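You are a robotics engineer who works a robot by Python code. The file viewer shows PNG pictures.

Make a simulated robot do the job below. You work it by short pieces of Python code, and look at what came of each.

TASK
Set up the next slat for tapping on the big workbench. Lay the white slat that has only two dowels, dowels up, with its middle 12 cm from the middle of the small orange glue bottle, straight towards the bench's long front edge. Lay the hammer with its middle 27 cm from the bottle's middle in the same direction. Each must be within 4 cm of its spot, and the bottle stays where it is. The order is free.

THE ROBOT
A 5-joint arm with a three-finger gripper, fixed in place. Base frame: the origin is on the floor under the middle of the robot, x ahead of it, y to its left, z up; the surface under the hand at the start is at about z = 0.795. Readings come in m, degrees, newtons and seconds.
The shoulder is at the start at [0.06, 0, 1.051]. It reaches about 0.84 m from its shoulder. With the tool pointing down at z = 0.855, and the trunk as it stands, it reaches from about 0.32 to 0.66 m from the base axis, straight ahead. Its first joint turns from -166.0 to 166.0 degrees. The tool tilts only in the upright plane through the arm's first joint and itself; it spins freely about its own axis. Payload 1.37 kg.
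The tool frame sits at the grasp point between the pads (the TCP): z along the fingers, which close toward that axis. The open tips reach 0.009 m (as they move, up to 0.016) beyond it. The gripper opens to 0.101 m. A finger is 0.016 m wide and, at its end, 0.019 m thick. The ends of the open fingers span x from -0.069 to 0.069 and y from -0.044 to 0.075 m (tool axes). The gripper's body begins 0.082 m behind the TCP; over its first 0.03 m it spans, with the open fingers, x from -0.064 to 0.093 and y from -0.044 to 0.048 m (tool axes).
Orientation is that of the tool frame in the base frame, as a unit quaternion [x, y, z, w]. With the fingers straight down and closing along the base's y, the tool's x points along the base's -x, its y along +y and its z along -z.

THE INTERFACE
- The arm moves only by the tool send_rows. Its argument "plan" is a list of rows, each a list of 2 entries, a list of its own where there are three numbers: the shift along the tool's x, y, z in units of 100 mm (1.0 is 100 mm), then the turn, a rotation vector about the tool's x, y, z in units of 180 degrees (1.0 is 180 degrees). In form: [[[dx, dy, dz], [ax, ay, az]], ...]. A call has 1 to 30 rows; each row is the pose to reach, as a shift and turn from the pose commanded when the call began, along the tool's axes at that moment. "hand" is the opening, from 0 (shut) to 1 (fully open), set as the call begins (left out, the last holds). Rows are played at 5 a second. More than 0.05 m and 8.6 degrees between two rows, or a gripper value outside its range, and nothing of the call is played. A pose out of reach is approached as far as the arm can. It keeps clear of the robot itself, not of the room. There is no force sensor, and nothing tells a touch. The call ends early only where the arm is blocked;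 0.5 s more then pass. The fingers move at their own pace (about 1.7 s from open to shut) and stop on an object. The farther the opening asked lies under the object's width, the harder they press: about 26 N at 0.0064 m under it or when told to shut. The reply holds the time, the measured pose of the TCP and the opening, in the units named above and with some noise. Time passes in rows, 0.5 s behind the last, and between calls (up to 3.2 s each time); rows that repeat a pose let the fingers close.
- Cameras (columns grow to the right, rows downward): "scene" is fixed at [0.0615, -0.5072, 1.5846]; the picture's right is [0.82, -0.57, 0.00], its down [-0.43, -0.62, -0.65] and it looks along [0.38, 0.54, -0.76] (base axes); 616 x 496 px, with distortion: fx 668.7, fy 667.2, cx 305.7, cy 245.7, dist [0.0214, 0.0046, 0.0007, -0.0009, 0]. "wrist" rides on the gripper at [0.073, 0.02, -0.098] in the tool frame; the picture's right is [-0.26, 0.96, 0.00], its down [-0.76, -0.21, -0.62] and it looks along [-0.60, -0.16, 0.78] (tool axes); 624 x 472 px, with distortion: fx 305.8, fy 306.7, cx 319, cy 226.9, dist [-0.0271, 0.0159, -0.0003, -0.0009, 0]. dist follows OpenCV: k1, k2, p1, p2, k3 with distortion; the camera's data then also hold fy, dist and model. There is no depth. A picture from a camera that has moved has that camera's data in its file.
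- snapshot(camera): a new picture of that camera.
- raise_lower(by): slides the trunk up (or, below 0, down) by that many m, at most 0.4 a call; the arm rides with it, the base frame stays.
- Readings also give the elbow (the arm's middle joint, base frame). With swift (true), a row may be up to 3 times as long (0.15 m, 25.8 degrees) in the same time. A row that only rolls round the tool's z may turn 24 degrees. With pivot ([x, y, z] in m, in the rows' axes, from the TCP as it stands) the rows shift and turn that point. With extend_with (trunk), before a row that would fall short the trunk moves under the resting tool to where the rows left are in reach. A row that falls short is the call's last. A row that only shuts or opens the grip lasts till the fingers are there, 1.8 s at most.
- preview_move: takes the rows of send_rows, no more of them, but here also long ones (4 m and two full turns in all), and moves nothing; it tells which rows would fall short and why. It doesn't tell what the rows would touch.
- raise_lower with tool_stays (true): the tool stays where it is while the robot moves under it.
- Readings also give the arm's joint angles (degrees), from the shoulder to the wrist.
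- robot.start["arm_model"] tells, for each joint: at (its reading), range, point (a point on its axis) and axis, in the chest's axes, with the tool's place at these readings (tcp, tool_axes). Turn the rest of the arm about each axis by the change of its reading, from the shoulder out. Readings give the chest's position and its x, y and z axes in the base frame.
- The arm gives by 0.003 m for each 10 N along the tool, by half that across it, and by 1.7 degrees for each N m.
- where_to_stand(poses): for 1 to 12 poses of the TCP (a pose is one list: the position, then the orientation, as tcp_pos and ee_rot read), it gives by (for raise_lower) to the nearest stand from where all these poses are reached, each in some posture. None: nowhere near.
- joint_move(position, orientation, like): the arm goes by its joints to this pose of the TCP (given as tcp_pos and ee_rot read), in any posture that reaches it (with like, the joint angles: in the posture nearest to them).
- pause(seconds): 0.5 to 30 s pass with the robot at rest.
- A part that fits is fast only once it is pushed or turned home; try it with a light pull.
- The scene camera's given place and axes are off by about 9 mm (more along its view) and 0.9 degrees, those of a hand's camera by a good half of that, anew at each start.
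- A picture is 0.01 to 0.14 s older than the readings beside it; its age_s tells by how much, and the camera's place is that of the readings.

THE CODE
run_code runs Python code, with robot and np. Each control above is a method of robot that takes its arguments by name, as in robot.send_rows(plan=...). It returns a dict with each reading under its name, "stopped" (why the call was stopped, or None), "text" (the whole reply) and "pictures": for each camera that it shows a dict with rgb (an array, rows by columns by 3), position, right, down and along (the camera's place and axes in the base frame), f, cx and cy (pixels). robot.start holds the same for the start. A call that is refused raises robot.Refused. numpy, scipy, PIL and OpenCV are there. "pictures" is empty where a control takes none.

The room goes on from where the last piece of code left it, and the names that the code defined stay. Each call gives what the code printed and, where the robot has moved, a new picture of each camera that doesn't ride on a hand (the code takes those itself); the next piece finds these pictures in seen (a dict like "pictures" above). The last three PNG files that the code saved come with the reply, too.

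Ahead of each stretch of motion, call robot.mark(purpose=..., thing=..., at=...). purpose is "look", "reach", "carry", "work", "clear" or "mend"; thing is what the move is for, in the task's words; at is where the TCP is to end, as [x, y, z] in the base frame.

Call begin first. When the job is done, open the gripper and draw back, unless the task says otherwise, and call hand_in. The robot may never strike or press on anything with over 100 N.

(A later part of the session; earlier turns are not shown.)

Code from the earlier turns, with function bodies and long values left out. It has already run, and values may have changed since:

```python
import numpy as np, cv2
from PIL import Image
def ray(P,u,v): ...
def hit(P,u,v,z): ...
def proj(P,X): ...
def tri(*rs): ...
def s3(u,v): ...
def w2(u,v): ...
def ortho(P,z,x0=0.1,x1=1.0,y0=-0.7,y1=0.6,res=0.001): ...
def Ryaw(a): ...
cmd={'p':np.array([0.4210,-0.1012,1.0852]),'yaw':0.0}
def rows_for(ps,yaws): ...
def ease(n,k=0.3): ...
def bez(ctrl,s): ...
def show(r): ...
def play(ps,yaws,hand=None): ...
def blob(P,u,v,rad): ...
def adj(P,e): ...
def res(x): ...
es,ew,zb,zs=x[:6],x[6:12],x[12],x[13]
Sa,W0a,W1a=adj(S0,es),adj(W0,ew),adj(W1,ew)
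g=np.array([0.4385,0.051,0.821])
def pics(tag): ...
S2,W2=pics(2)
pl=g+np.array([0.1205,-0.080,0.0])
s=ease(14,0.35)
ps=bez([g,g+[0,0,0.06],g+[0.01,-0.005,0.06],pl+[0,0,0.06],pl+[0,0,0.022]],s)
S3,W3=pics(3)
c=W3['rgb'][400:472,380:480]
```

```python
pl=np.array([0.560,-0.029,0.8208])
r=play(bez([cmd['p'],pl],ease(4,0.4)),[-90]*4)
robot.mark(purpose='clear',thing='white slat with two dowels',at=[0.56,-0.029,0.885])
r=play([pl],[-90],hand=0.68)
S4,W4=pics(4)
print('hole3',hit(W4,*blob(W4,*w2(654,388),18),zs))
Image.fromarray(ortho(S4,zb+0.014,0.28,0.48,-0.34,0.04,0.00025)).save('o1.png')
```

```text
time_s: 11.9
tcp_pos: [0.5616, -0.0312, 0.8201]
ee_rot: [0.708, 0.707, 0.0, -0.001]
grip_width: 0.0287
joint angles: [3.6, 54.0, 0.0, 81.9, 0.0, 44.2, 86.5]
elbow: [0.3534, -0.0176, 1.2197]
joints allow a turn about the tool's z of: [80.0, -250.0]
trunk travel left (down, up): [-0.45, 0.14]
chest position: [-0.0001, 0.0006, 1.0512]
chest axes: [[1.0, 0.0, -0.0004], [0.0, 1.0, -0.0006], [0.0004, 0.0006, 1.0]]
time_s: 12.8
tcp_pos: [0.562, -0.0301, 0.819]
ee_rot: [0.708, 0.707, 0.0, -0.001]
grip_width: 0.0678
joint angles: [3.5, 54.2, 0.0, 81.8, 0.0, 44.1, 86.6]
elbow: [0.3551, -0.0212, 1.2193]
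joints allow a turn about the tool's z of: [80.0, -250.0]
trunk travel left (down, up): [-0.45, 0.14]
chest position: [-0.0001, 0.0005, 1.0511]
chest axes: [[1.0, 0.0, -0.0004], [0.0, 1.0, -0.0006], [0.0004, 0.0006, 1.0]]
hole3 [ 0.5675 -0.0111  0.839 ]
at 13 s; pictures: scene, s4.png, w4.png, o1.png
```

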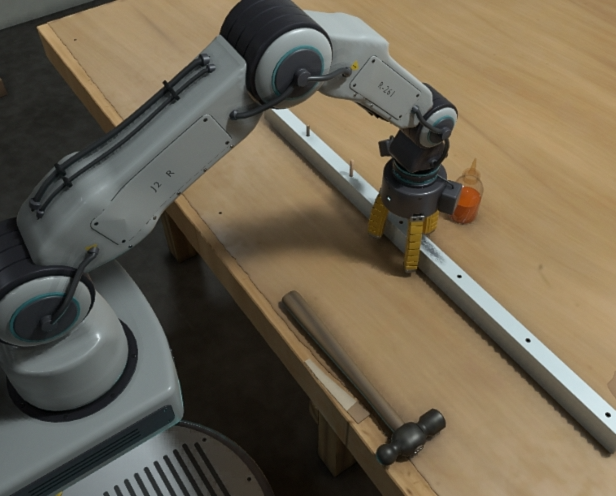

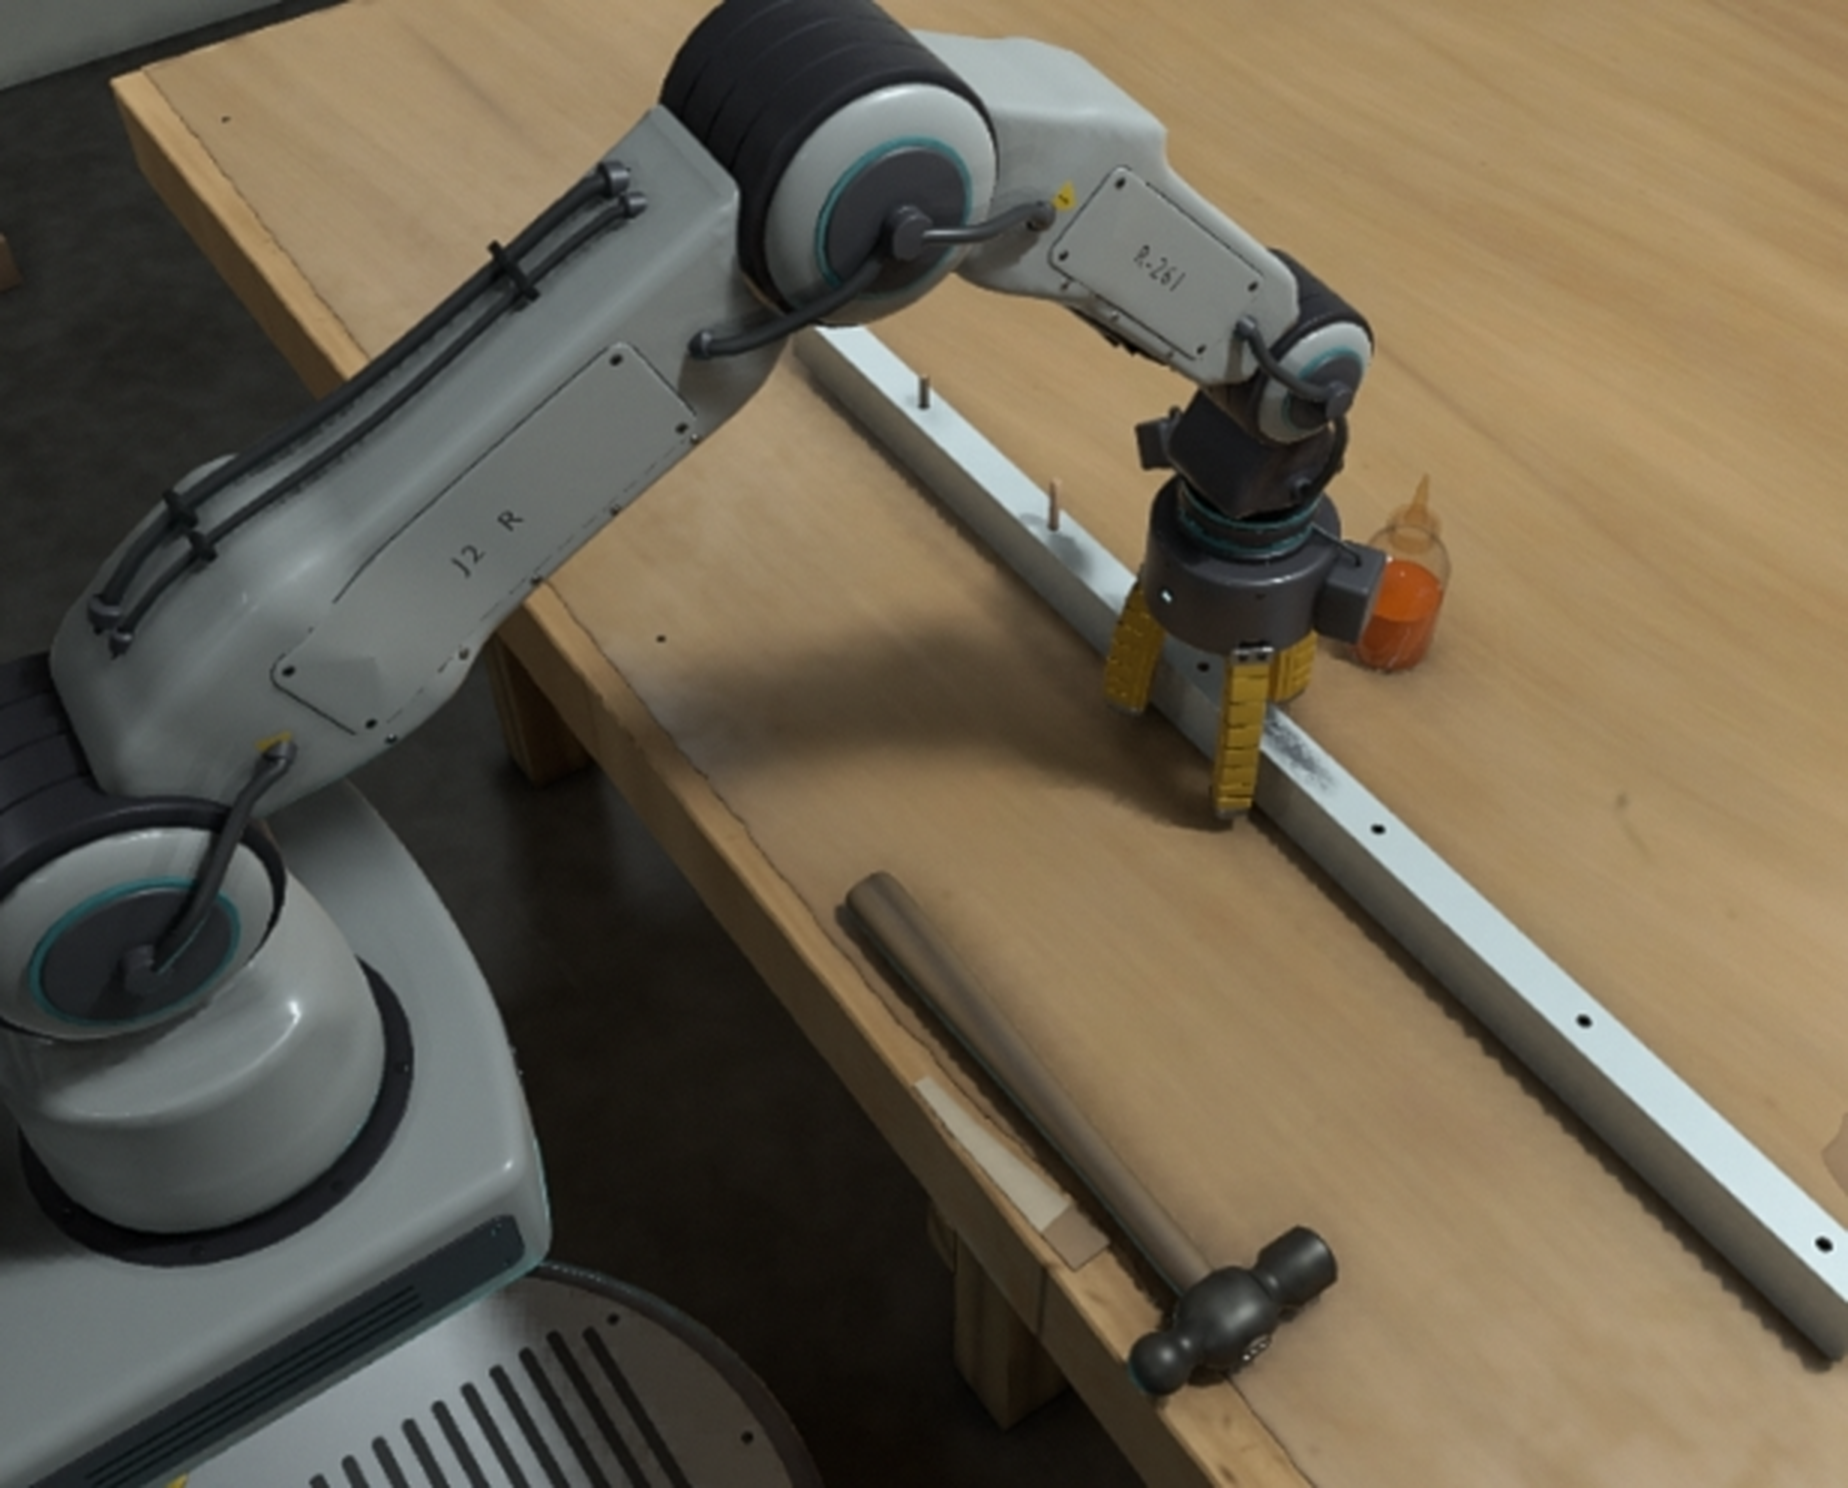

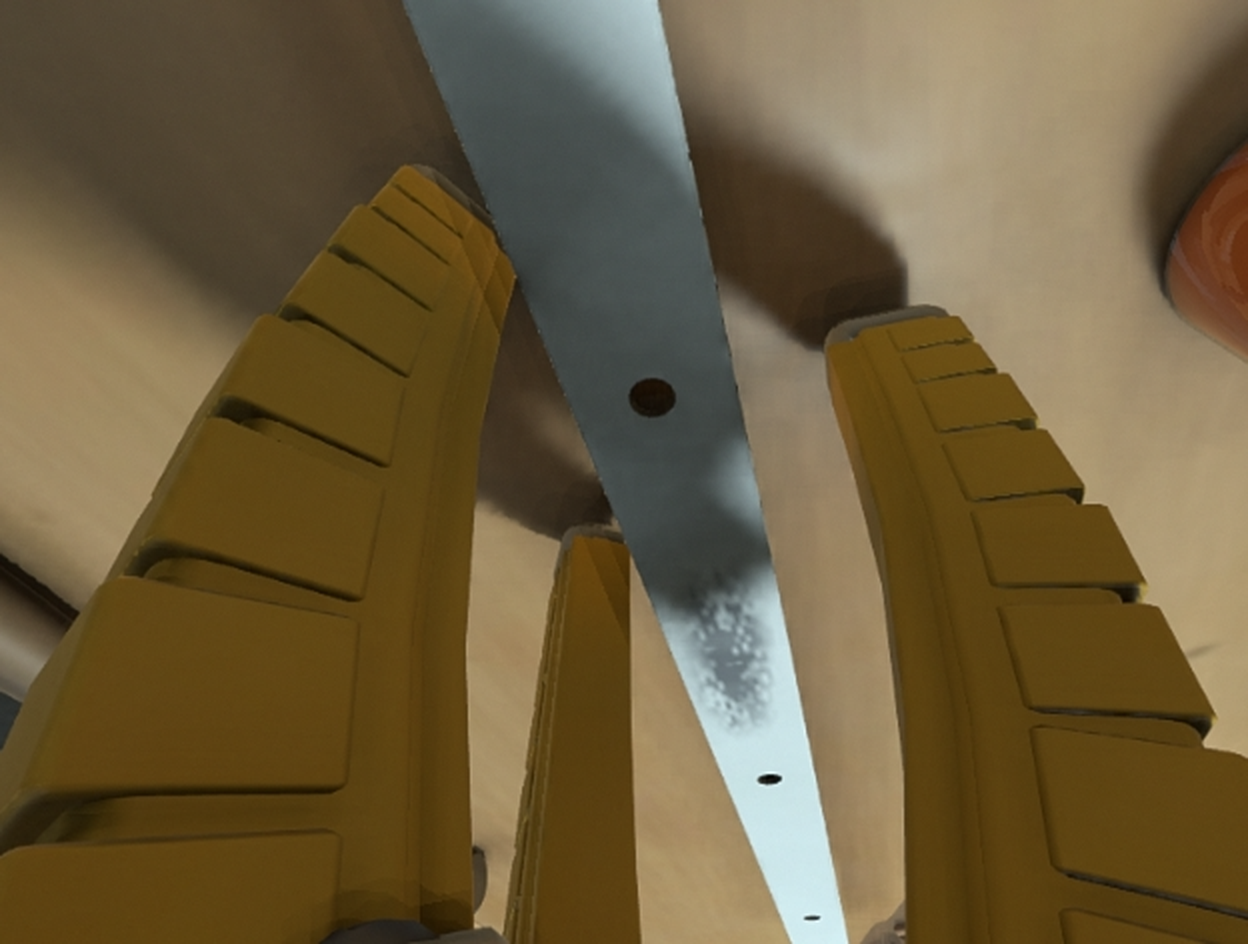

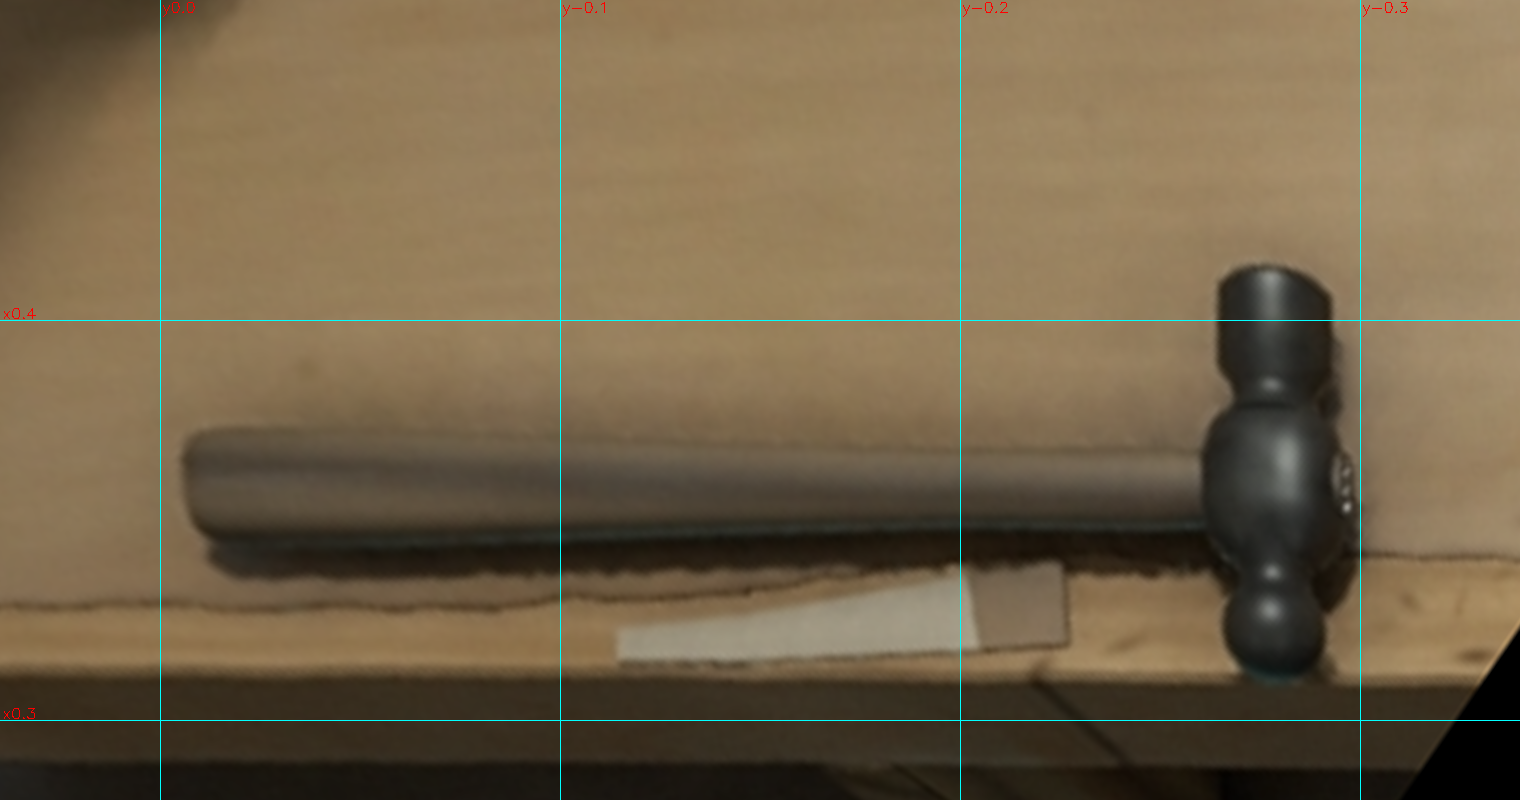

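```python
up=np.array([0.559,-0.031,0.882])
r=play(bez([cmd['p'],up],ease(4,0.35)),[-90]*4)
robot.mark(purpose='reach',thing='hammer',at=[0.350,-0.211,0.814])
hov=np.array([0.349,-0.209,0.866])
s=ease(11,0.3)
ps=bez([up,[0.50,-0.08,0.90],[0.36,-0.20,0.90],hov],s)
r=play(ps,[-90]*len(ps),hand=0.57)
S5,W5=pics(5)
Image.fromarray(ortho(W5,zb+0.014,0.28,0.48,-0.34,-0.08,0.00025)).save('o1.png')
```

```text
time_s: 14.0
tcp_pos: [0.5584, -0.0294, 0.8813]
ee_rot: [0.708, 0.707, 0.001, 0.0]
grip_width: 0.0678
joint angles: [3.5, 47.4, 0.0, 81.3, 0.0, 51.3, 86.6]
elbow: [0.3305, -0.0163, 1.2552]
joints allow a turn about the tool's z of: [80.0, -250.0]
trunk travel left (down, up): [-0.45, 0.14]
chest position: [-0.0002, 0.0005, 1.0511]
chest axes: [[1.0, 0.0, -0.0003], [0.0, 1.0, -0.0006], [0.0003, 0.0006, 1.0]]
time_s: 17.4
tcp_pos: [0.3497, -0.2087, 0.8651]
ee_rot: [0.708, 0.707, 0.001, 0.0]
grip_width: 0.0566
joint angles: [35.7, 31.9, 0.0, 121.4, 0.0, 26.7, 54.4]
elbow: [0.2275, -0.1242, 1.3191]
joints allow a turn about the tool's z of: [110.0, -220.0]
trunk travel left (down, up): [-0.45, 0.14]
chest position: [-0.0006, 0.0, 1.0507]
chest axes: [[1.0, 0.0, 0.0002], [0.0, 1.0, -0.0001], [-0.0002, 0.0001, 1.0]]
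at 17 s; pictures: scene, s5.png, w5.png, o1.png
```

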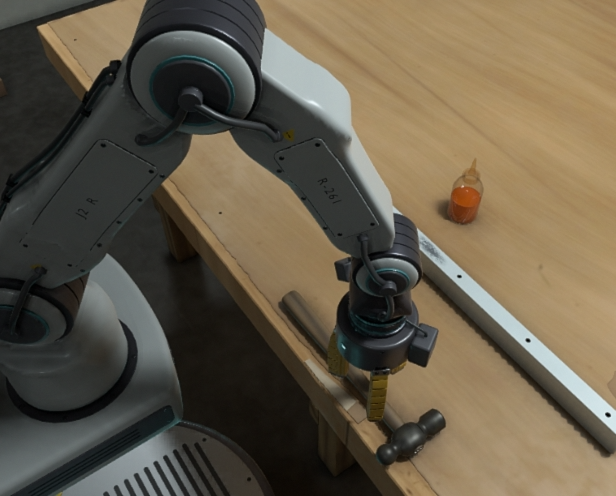

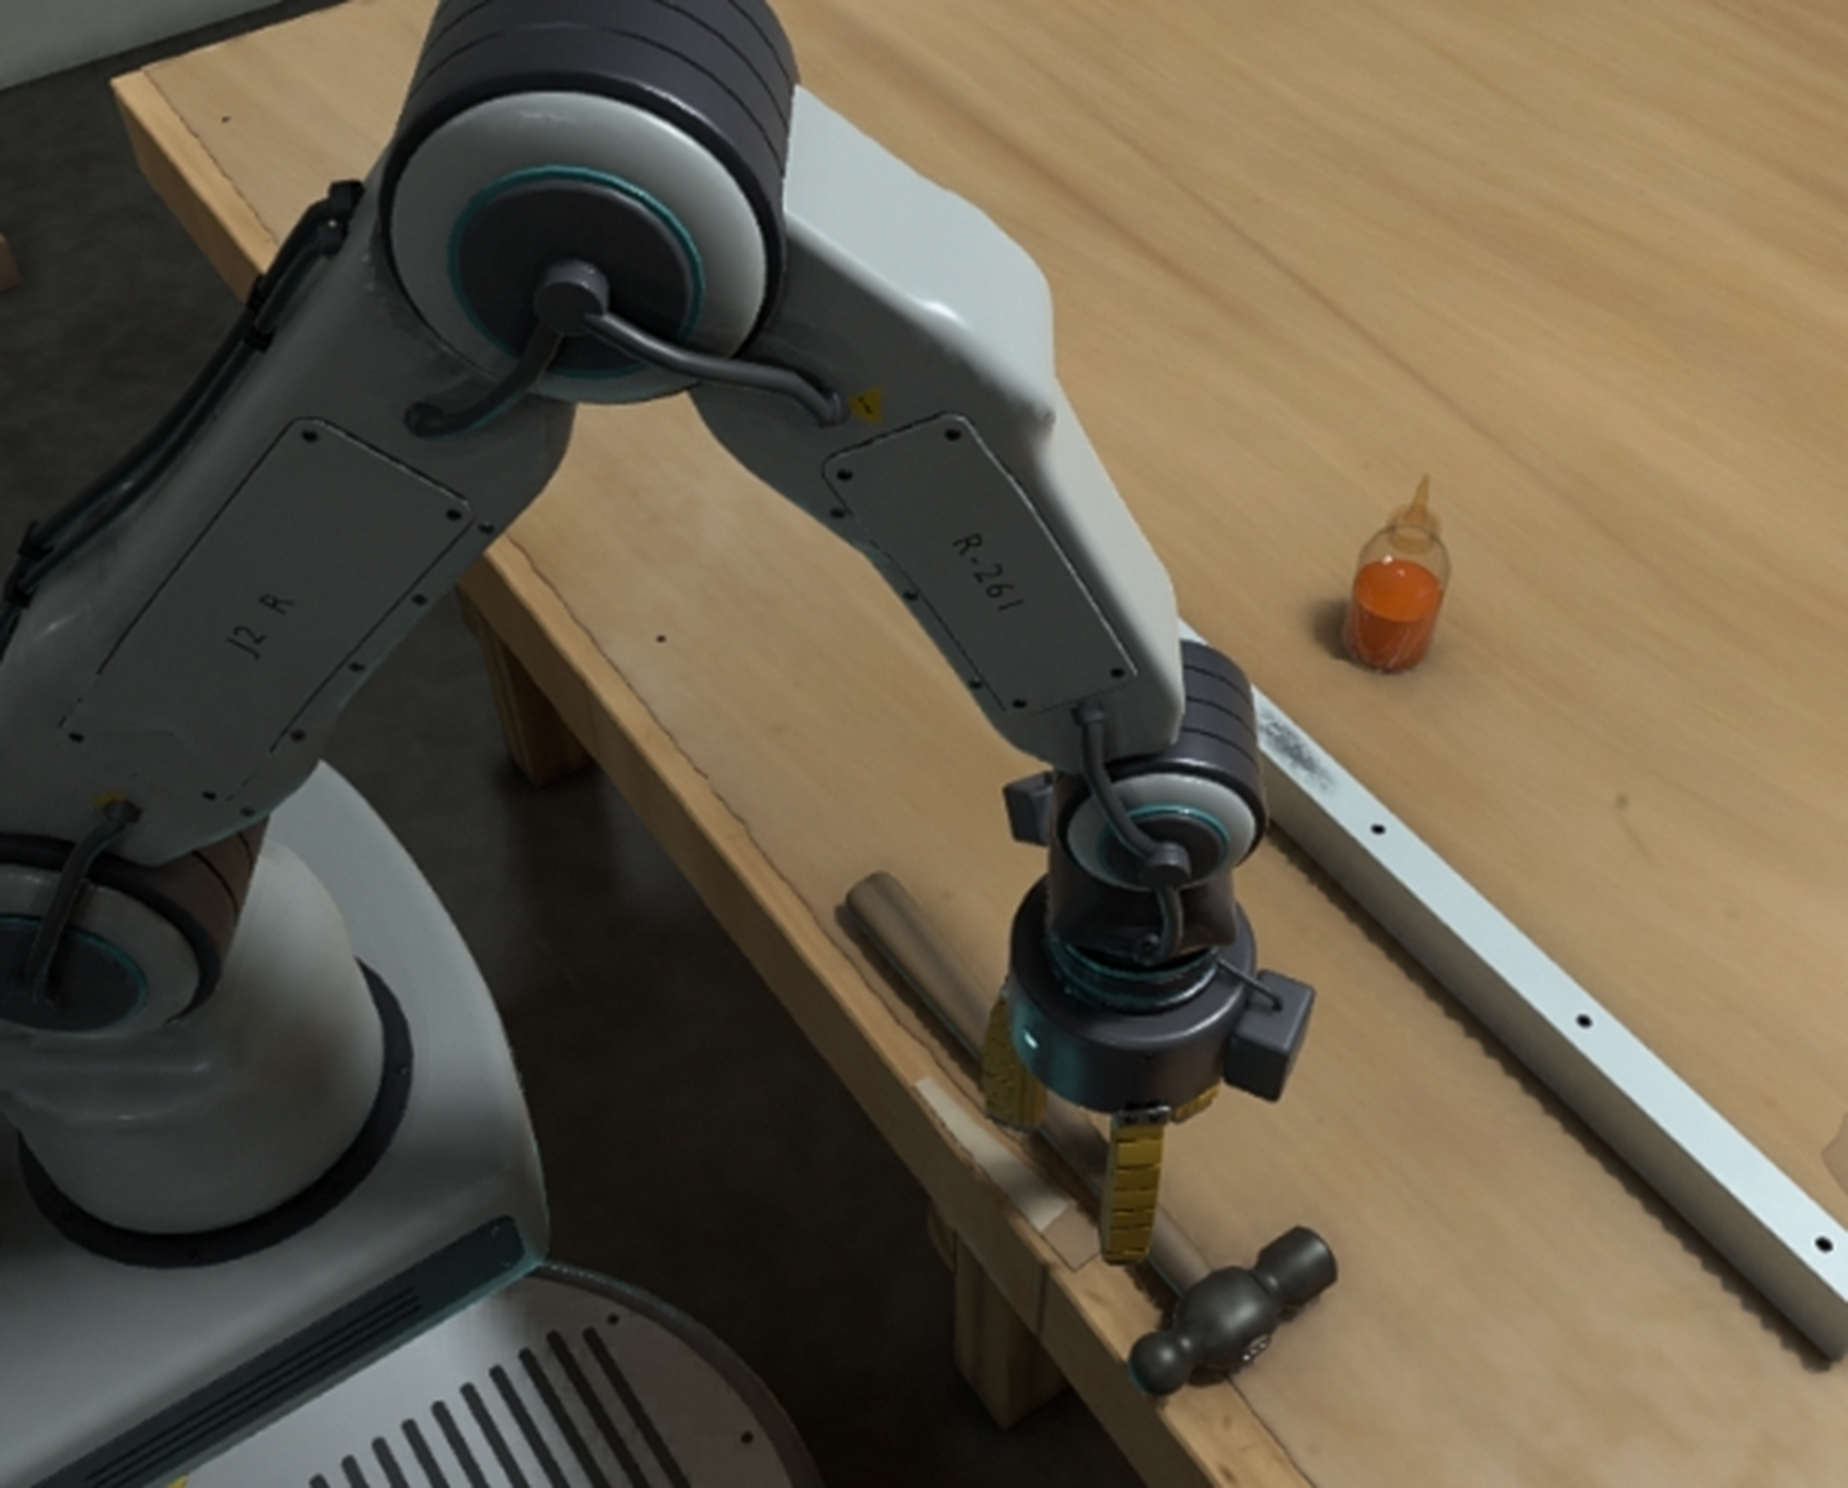

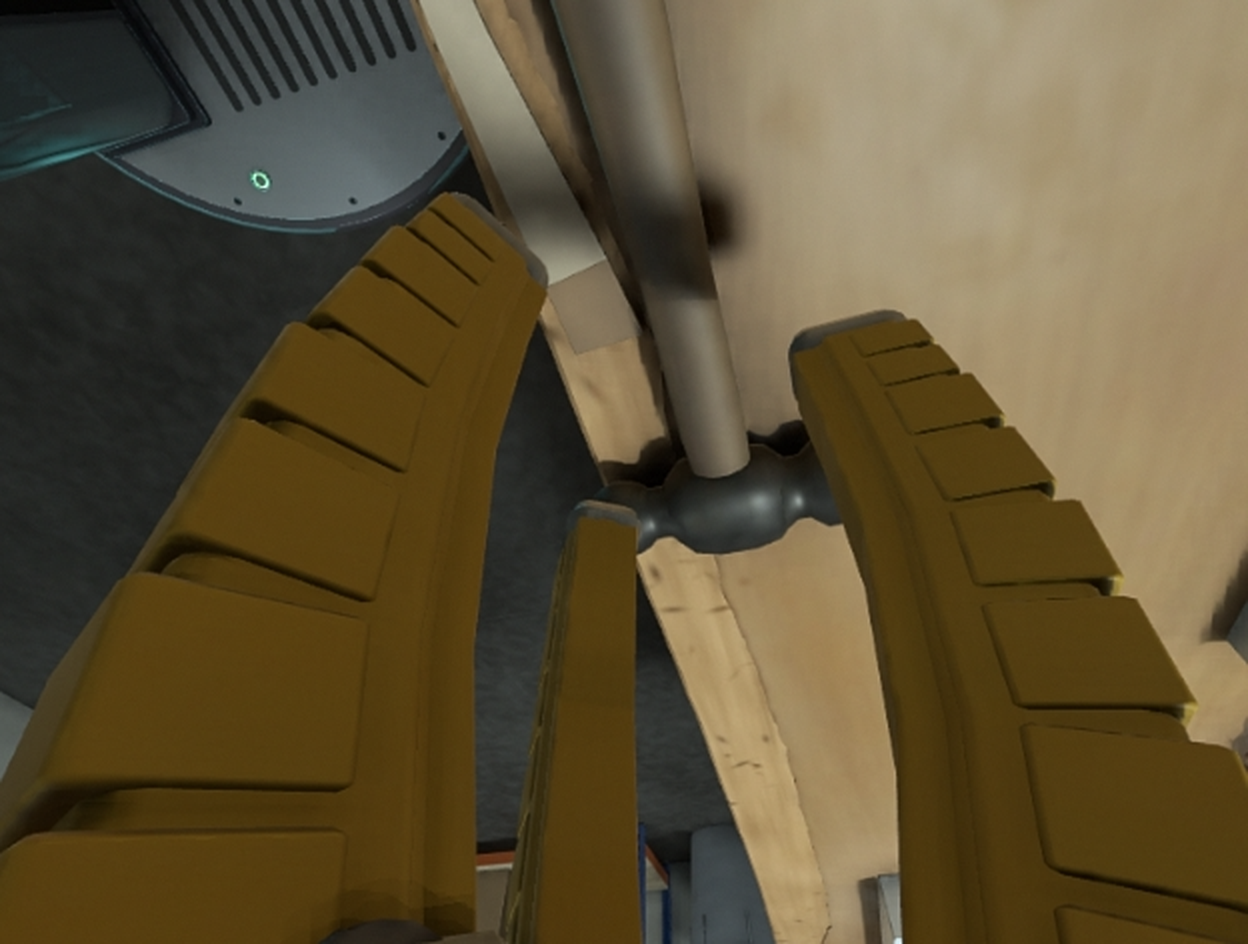

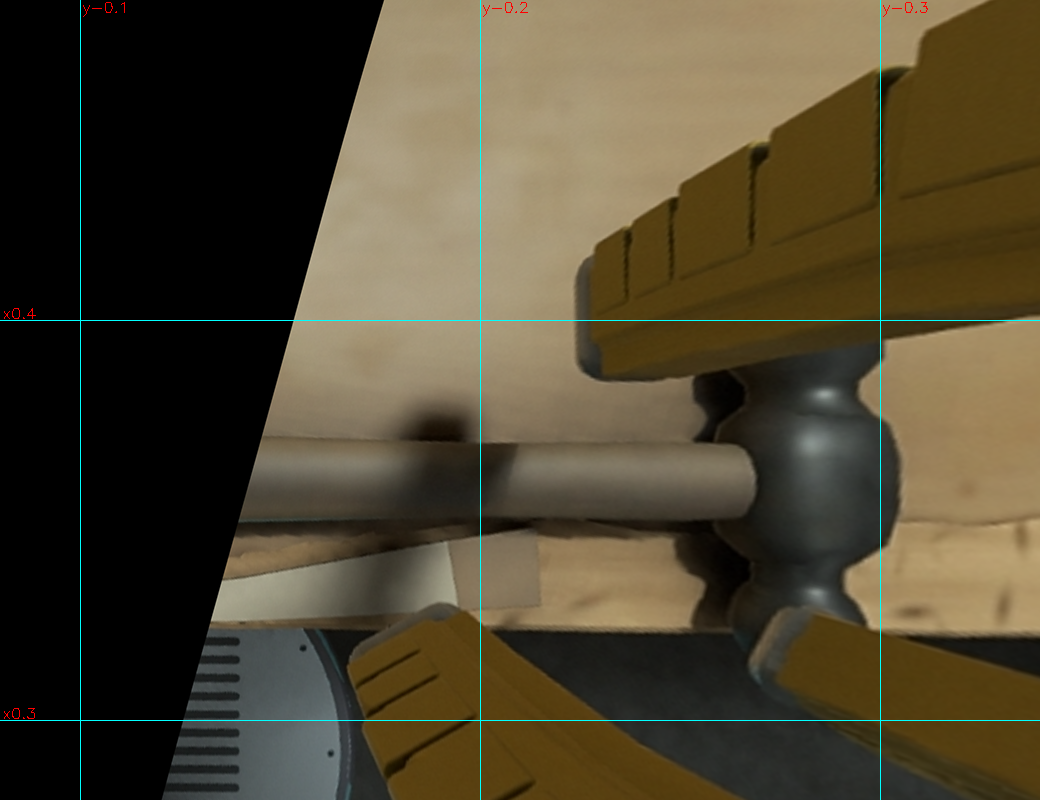

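```python
for n,a,b in [('tapeA',(1078,1268),(577,354)),('tapeB',(1110,1248),(640,335)),('tapeC',(1070,1203),(607,260)),('tapeD',(1043,1230),(549,287)),('eye',(1228,1318),(727,500))]:
    print(n,tri(ray(Sa,*s3(*a)),ray(W5,*w2(*b))), hit(W5,*w2(*b),zb))
for n,a in [('near inner',(547,275)),('far inner',(637,515)),('far o',(575,510)),('single inner',(790,350))]:
    print(n,hit(W5,*w2(*a),0.8651-0.014))
print(tri(ray(S5,*s3(1127,1258)),ray(W5,*w2(595,510))))
```

```text
tapeA (array([ 0.3257, -0.2221,  0.798 ]), [np.float64(0.00015277725699068559), np.float64(0.0001527772569906861)]) [ 0.3255 -0.2222  0.7976]
tapeB (array([ 0.3444, -0.222 ,  0.7952]), [np.float64(0.0007141572566649917), np.float64(0.0007141572566649192)]) [ 0.3453 -0.2212  0.7976]
tapeC (array([ 0.3422, -0.1965,  0.7982]), [np.float64(0.0007382348533909669), np.float64(0.0007382348533910037)]) [ 0.3427 -0.1971  0.7976]
tapeD (array([ 0.3246, -0.1997,  0.798 ]), [np.float64(0.00041745936902906253), np.float64(0.0004174593690290038)]) [ 0.3248 -0.2001  0.7976]
eye (array([ 0.3587, -0.2797,  0.8112]), [np.float64(0.00029720811391900534), np.float64(0.0002972081139190206)]) [ 0.3582 -0.2928  0.7976]
near inner [ 0.3394 -0.1779  0.8511]
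far inner [ 0.339  -0.2412  0.8511]
far o [ 0.3248 -0.2356  0.8511]
single inner [ 0.3808 -0.2054  0.8511]
(array([ 0.328 , -0.2454,  0.8428]), [np.float64(0.0016571845287413505), np.float64(0.0016571845287414089)])
at 17 s; pictures: none, as the robot has not moved
```

```python
g=np.array([0.3525,-0.2125,0.8152])
r=play(bez([cmd['p'],[0.3525,-0.2125,0.845],g],ease(5,0.35)),[-90]*5)
r=play([g],[-90],hand=0.0)
S6,W6=pics(6)
```

```text
time_s: 18.7
tcp_pos: [0.3531, -0.2125, 0.8141]
ee_rot: [0.708, 0.707, 0.0, -0.001]
grip_width: 0.0566
joint angles: [36.0, 40.1, 0.0, 121.0, 0.0, 18.9, 54.1]
elbow: [0.2557, -0.1439, 1.287]
joints allow a turn about the tool's z of: [110.0, -220.0]
trunk travel left (down, up): [-0.45, 0.14]
chest position: [-0.0004, -0.0001, 1.0507]
chest axes: [[1.0, 0.0, 0.0001], [0.0, 1.0, 0.0], [-0.0001, 0.0, 1.0]]
time_s: 19.8
tcp_pos: [0.3525, -0.213, 0.8153]
ee_rot: [0.707, 0.707, 0.0, 0.002]
grip_width: 0.0211
joint angles: [36.0, 39.9, 0.0, 121.2, 0.0, 18.8, 54.0]
elbow: [0.2561, -0.1419, 1.2857]
joints allow a turn about the tool's z of: [110.0, -220.0]
trunk travel left (down, up): [-0.45, 0.14]
chest position: [-0.0006, 0.0, 1.0508]
chest axes: [[1.0, 0.0, 0.0003], [0.0, 1.0, -0.0001], [-0.0003, 0.0001, 1.0]]
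at 20 s; pictures: scene, s6.png, w6.png
```

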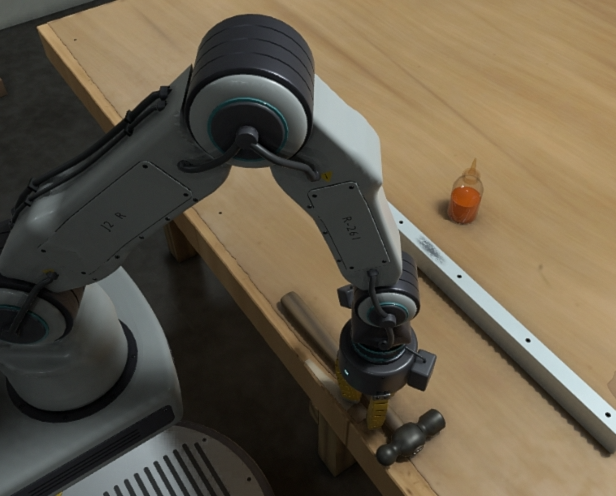

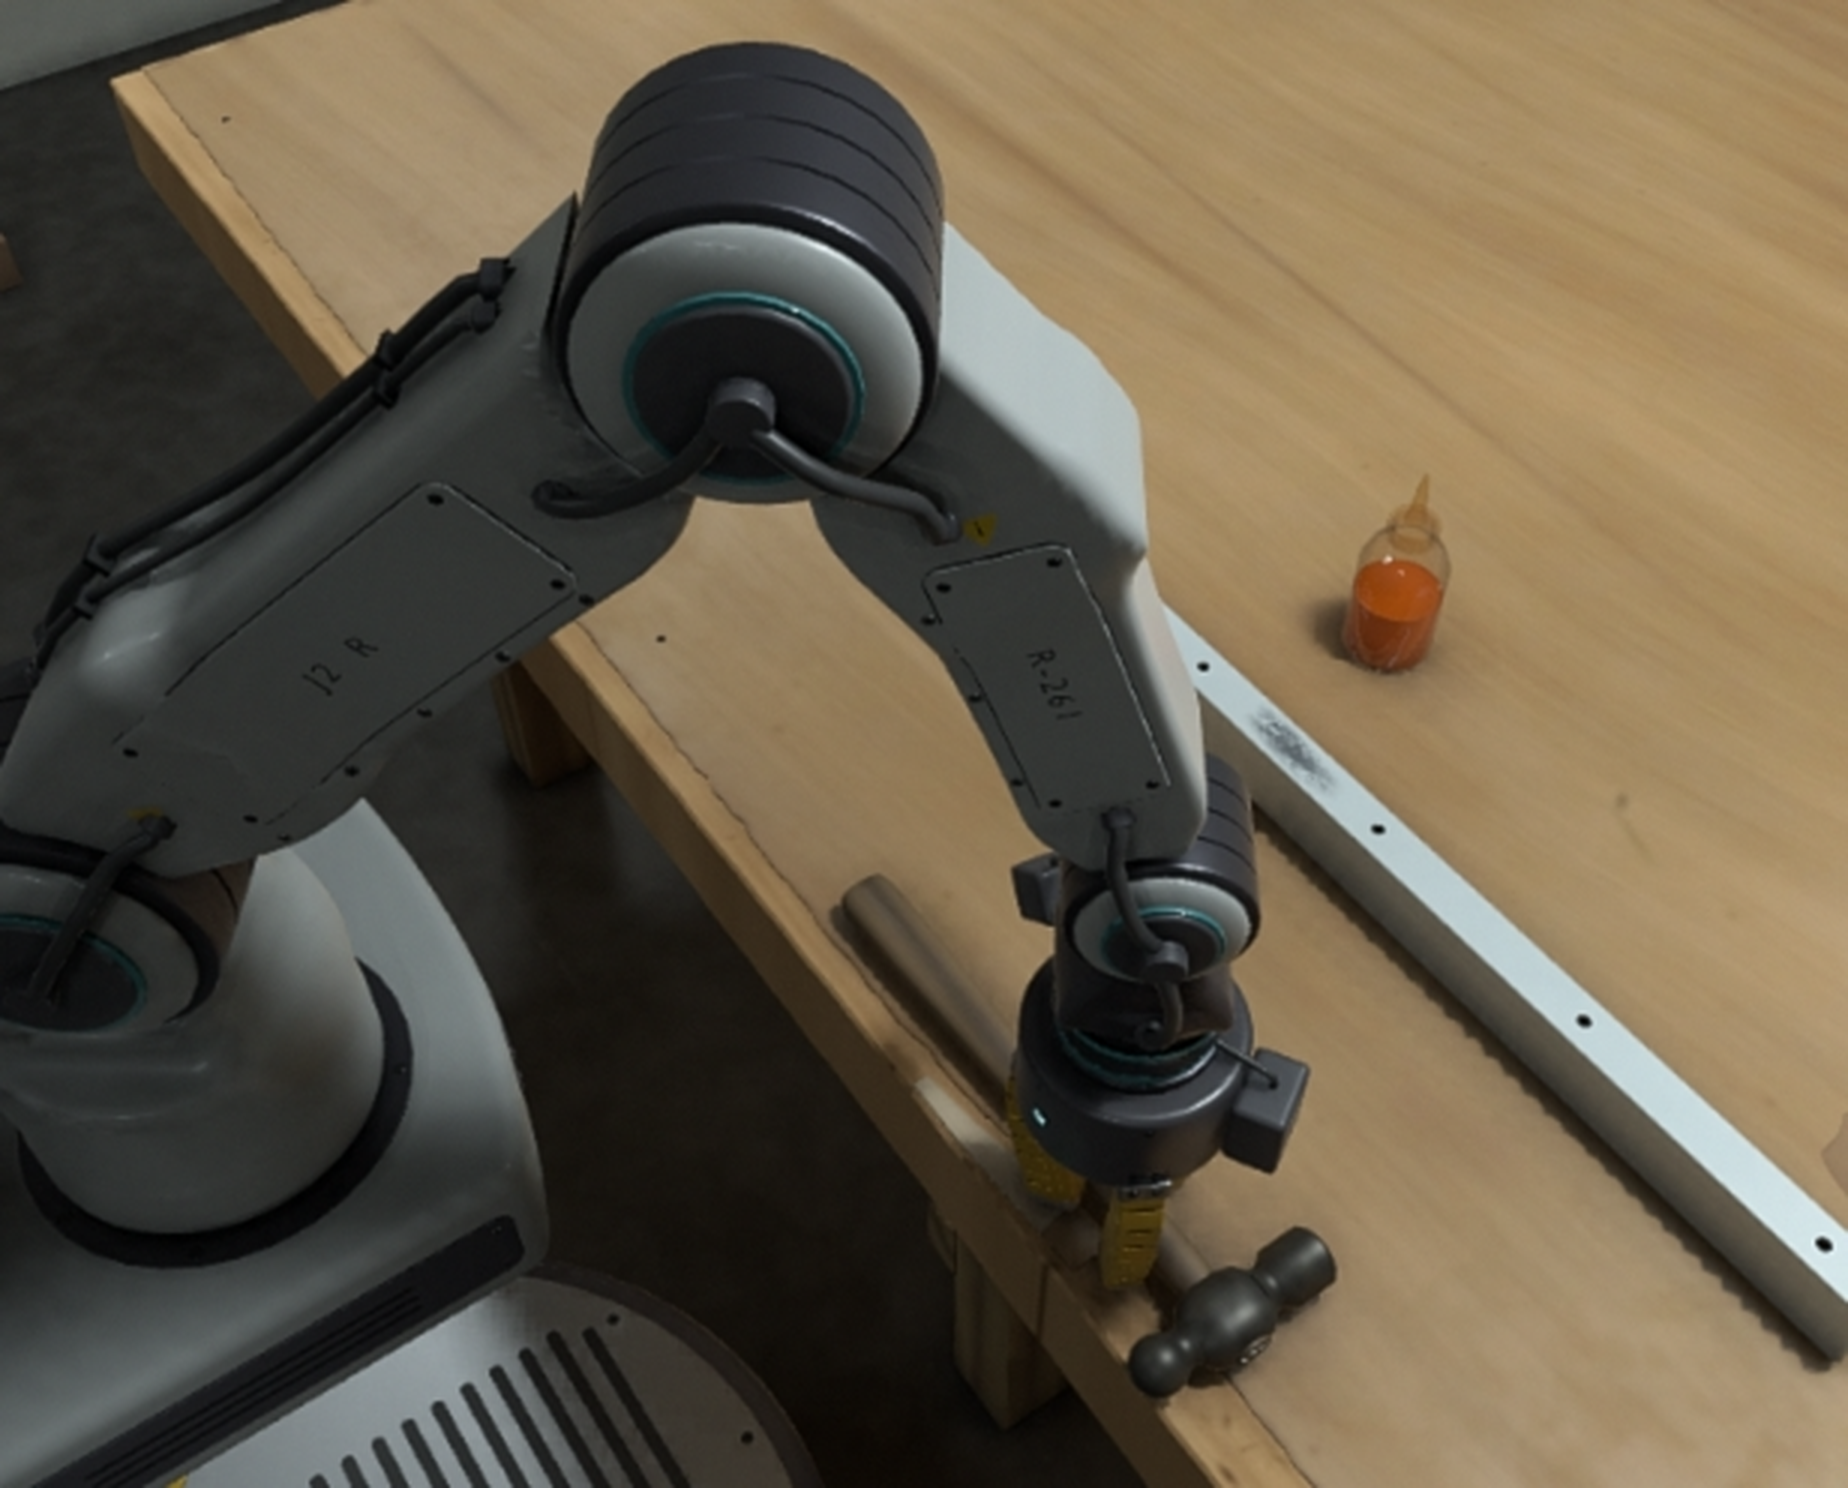

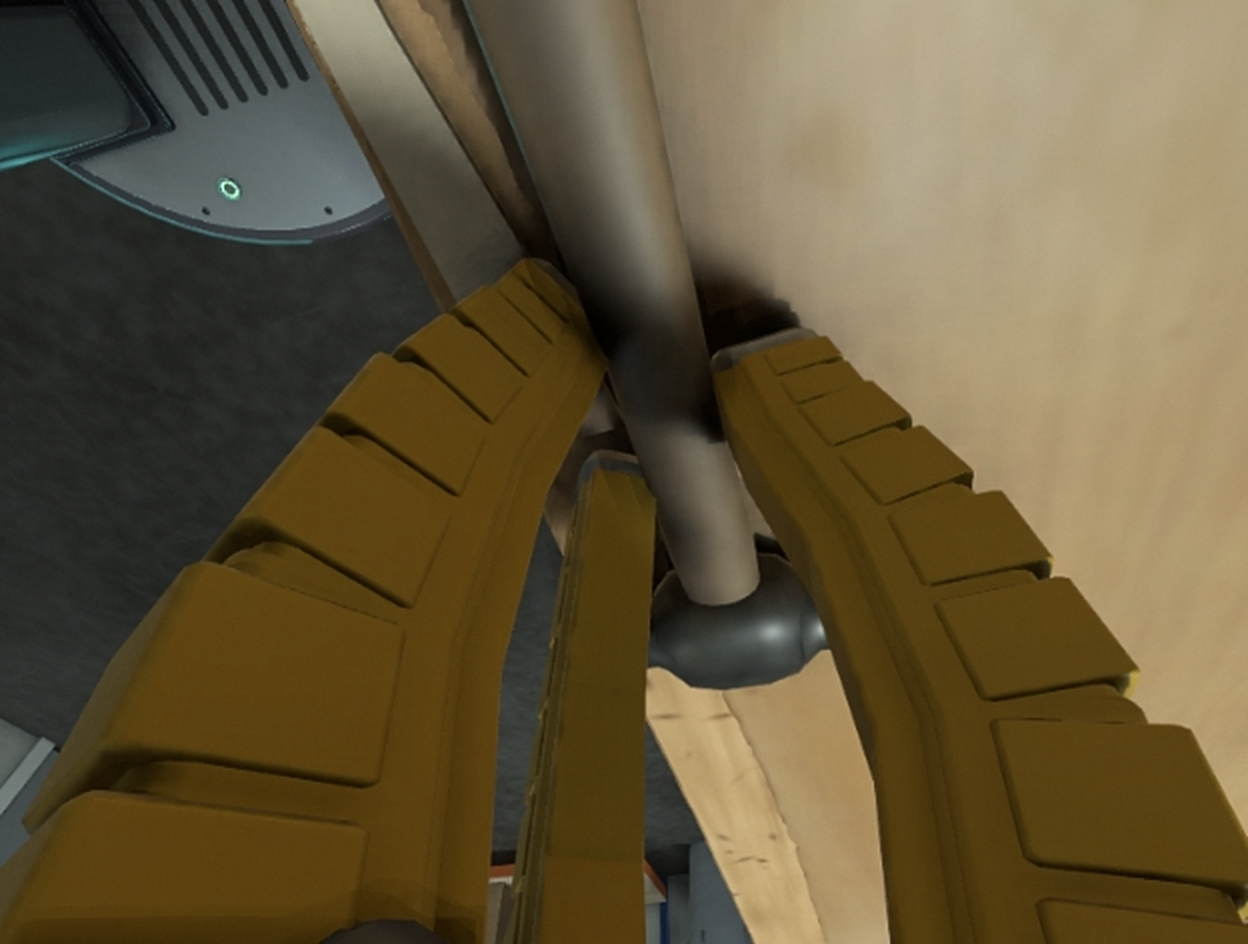

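```python
pl=g+np.array([0.059,0.125,0.0005])
robot.mark(purpose='carry',thing='hammer',at=[float(v) for v in pl])
s=ease(16,0.4)
ps=bez([g,g+[0,0,0.045],g+[0.008,0.012,0.04],pl+[-0.008,-0.012,0.04],pl+[0,0,0.045],pl],s)
print(ps[:,2])
r=play(ps,[-90]*len(ps))
S7,W7=pics(7)
Image.fromarray(ortho(S7,zb+0.014,0.28,0.75,-0.34,0.24,0.0005)).save('o1.png')
```

```text
[0.8167 0.8213 0.8288 0.8386 0.847  0.8517 0.8539 0.8545 0.854  0.8519
 0.8474 0.8389 0.8291 0.8217 0.8172 0.8157]
time_s: 23.5
tcp_pos: [0.4097, -0.0877, 0.8174]
ee_rot: [0.708, 0.706, 0.001, 0.002]
grip_width: 0.0153
joint angles: [14.1, 39.2, 0.0, 121.7, 0.0, 18.7, 76.0]
elbow: [0.2948, -0.0611, 1.2924]
joints allow a turn about the tool's z of: [90.0, -240.0]
trunk travel left (down, up): [-0.45, 0.14]
chest position: [-0.0009, 0.0004, 1.0508]
chest axes: [[1.0, 0.0, 0.0006], [0.0, 1.0, -0.0004], [-0.0006, 0.0004, 1.0]]
at 23 s; pictures: scene, s7.png, w7.png, o1.png
```

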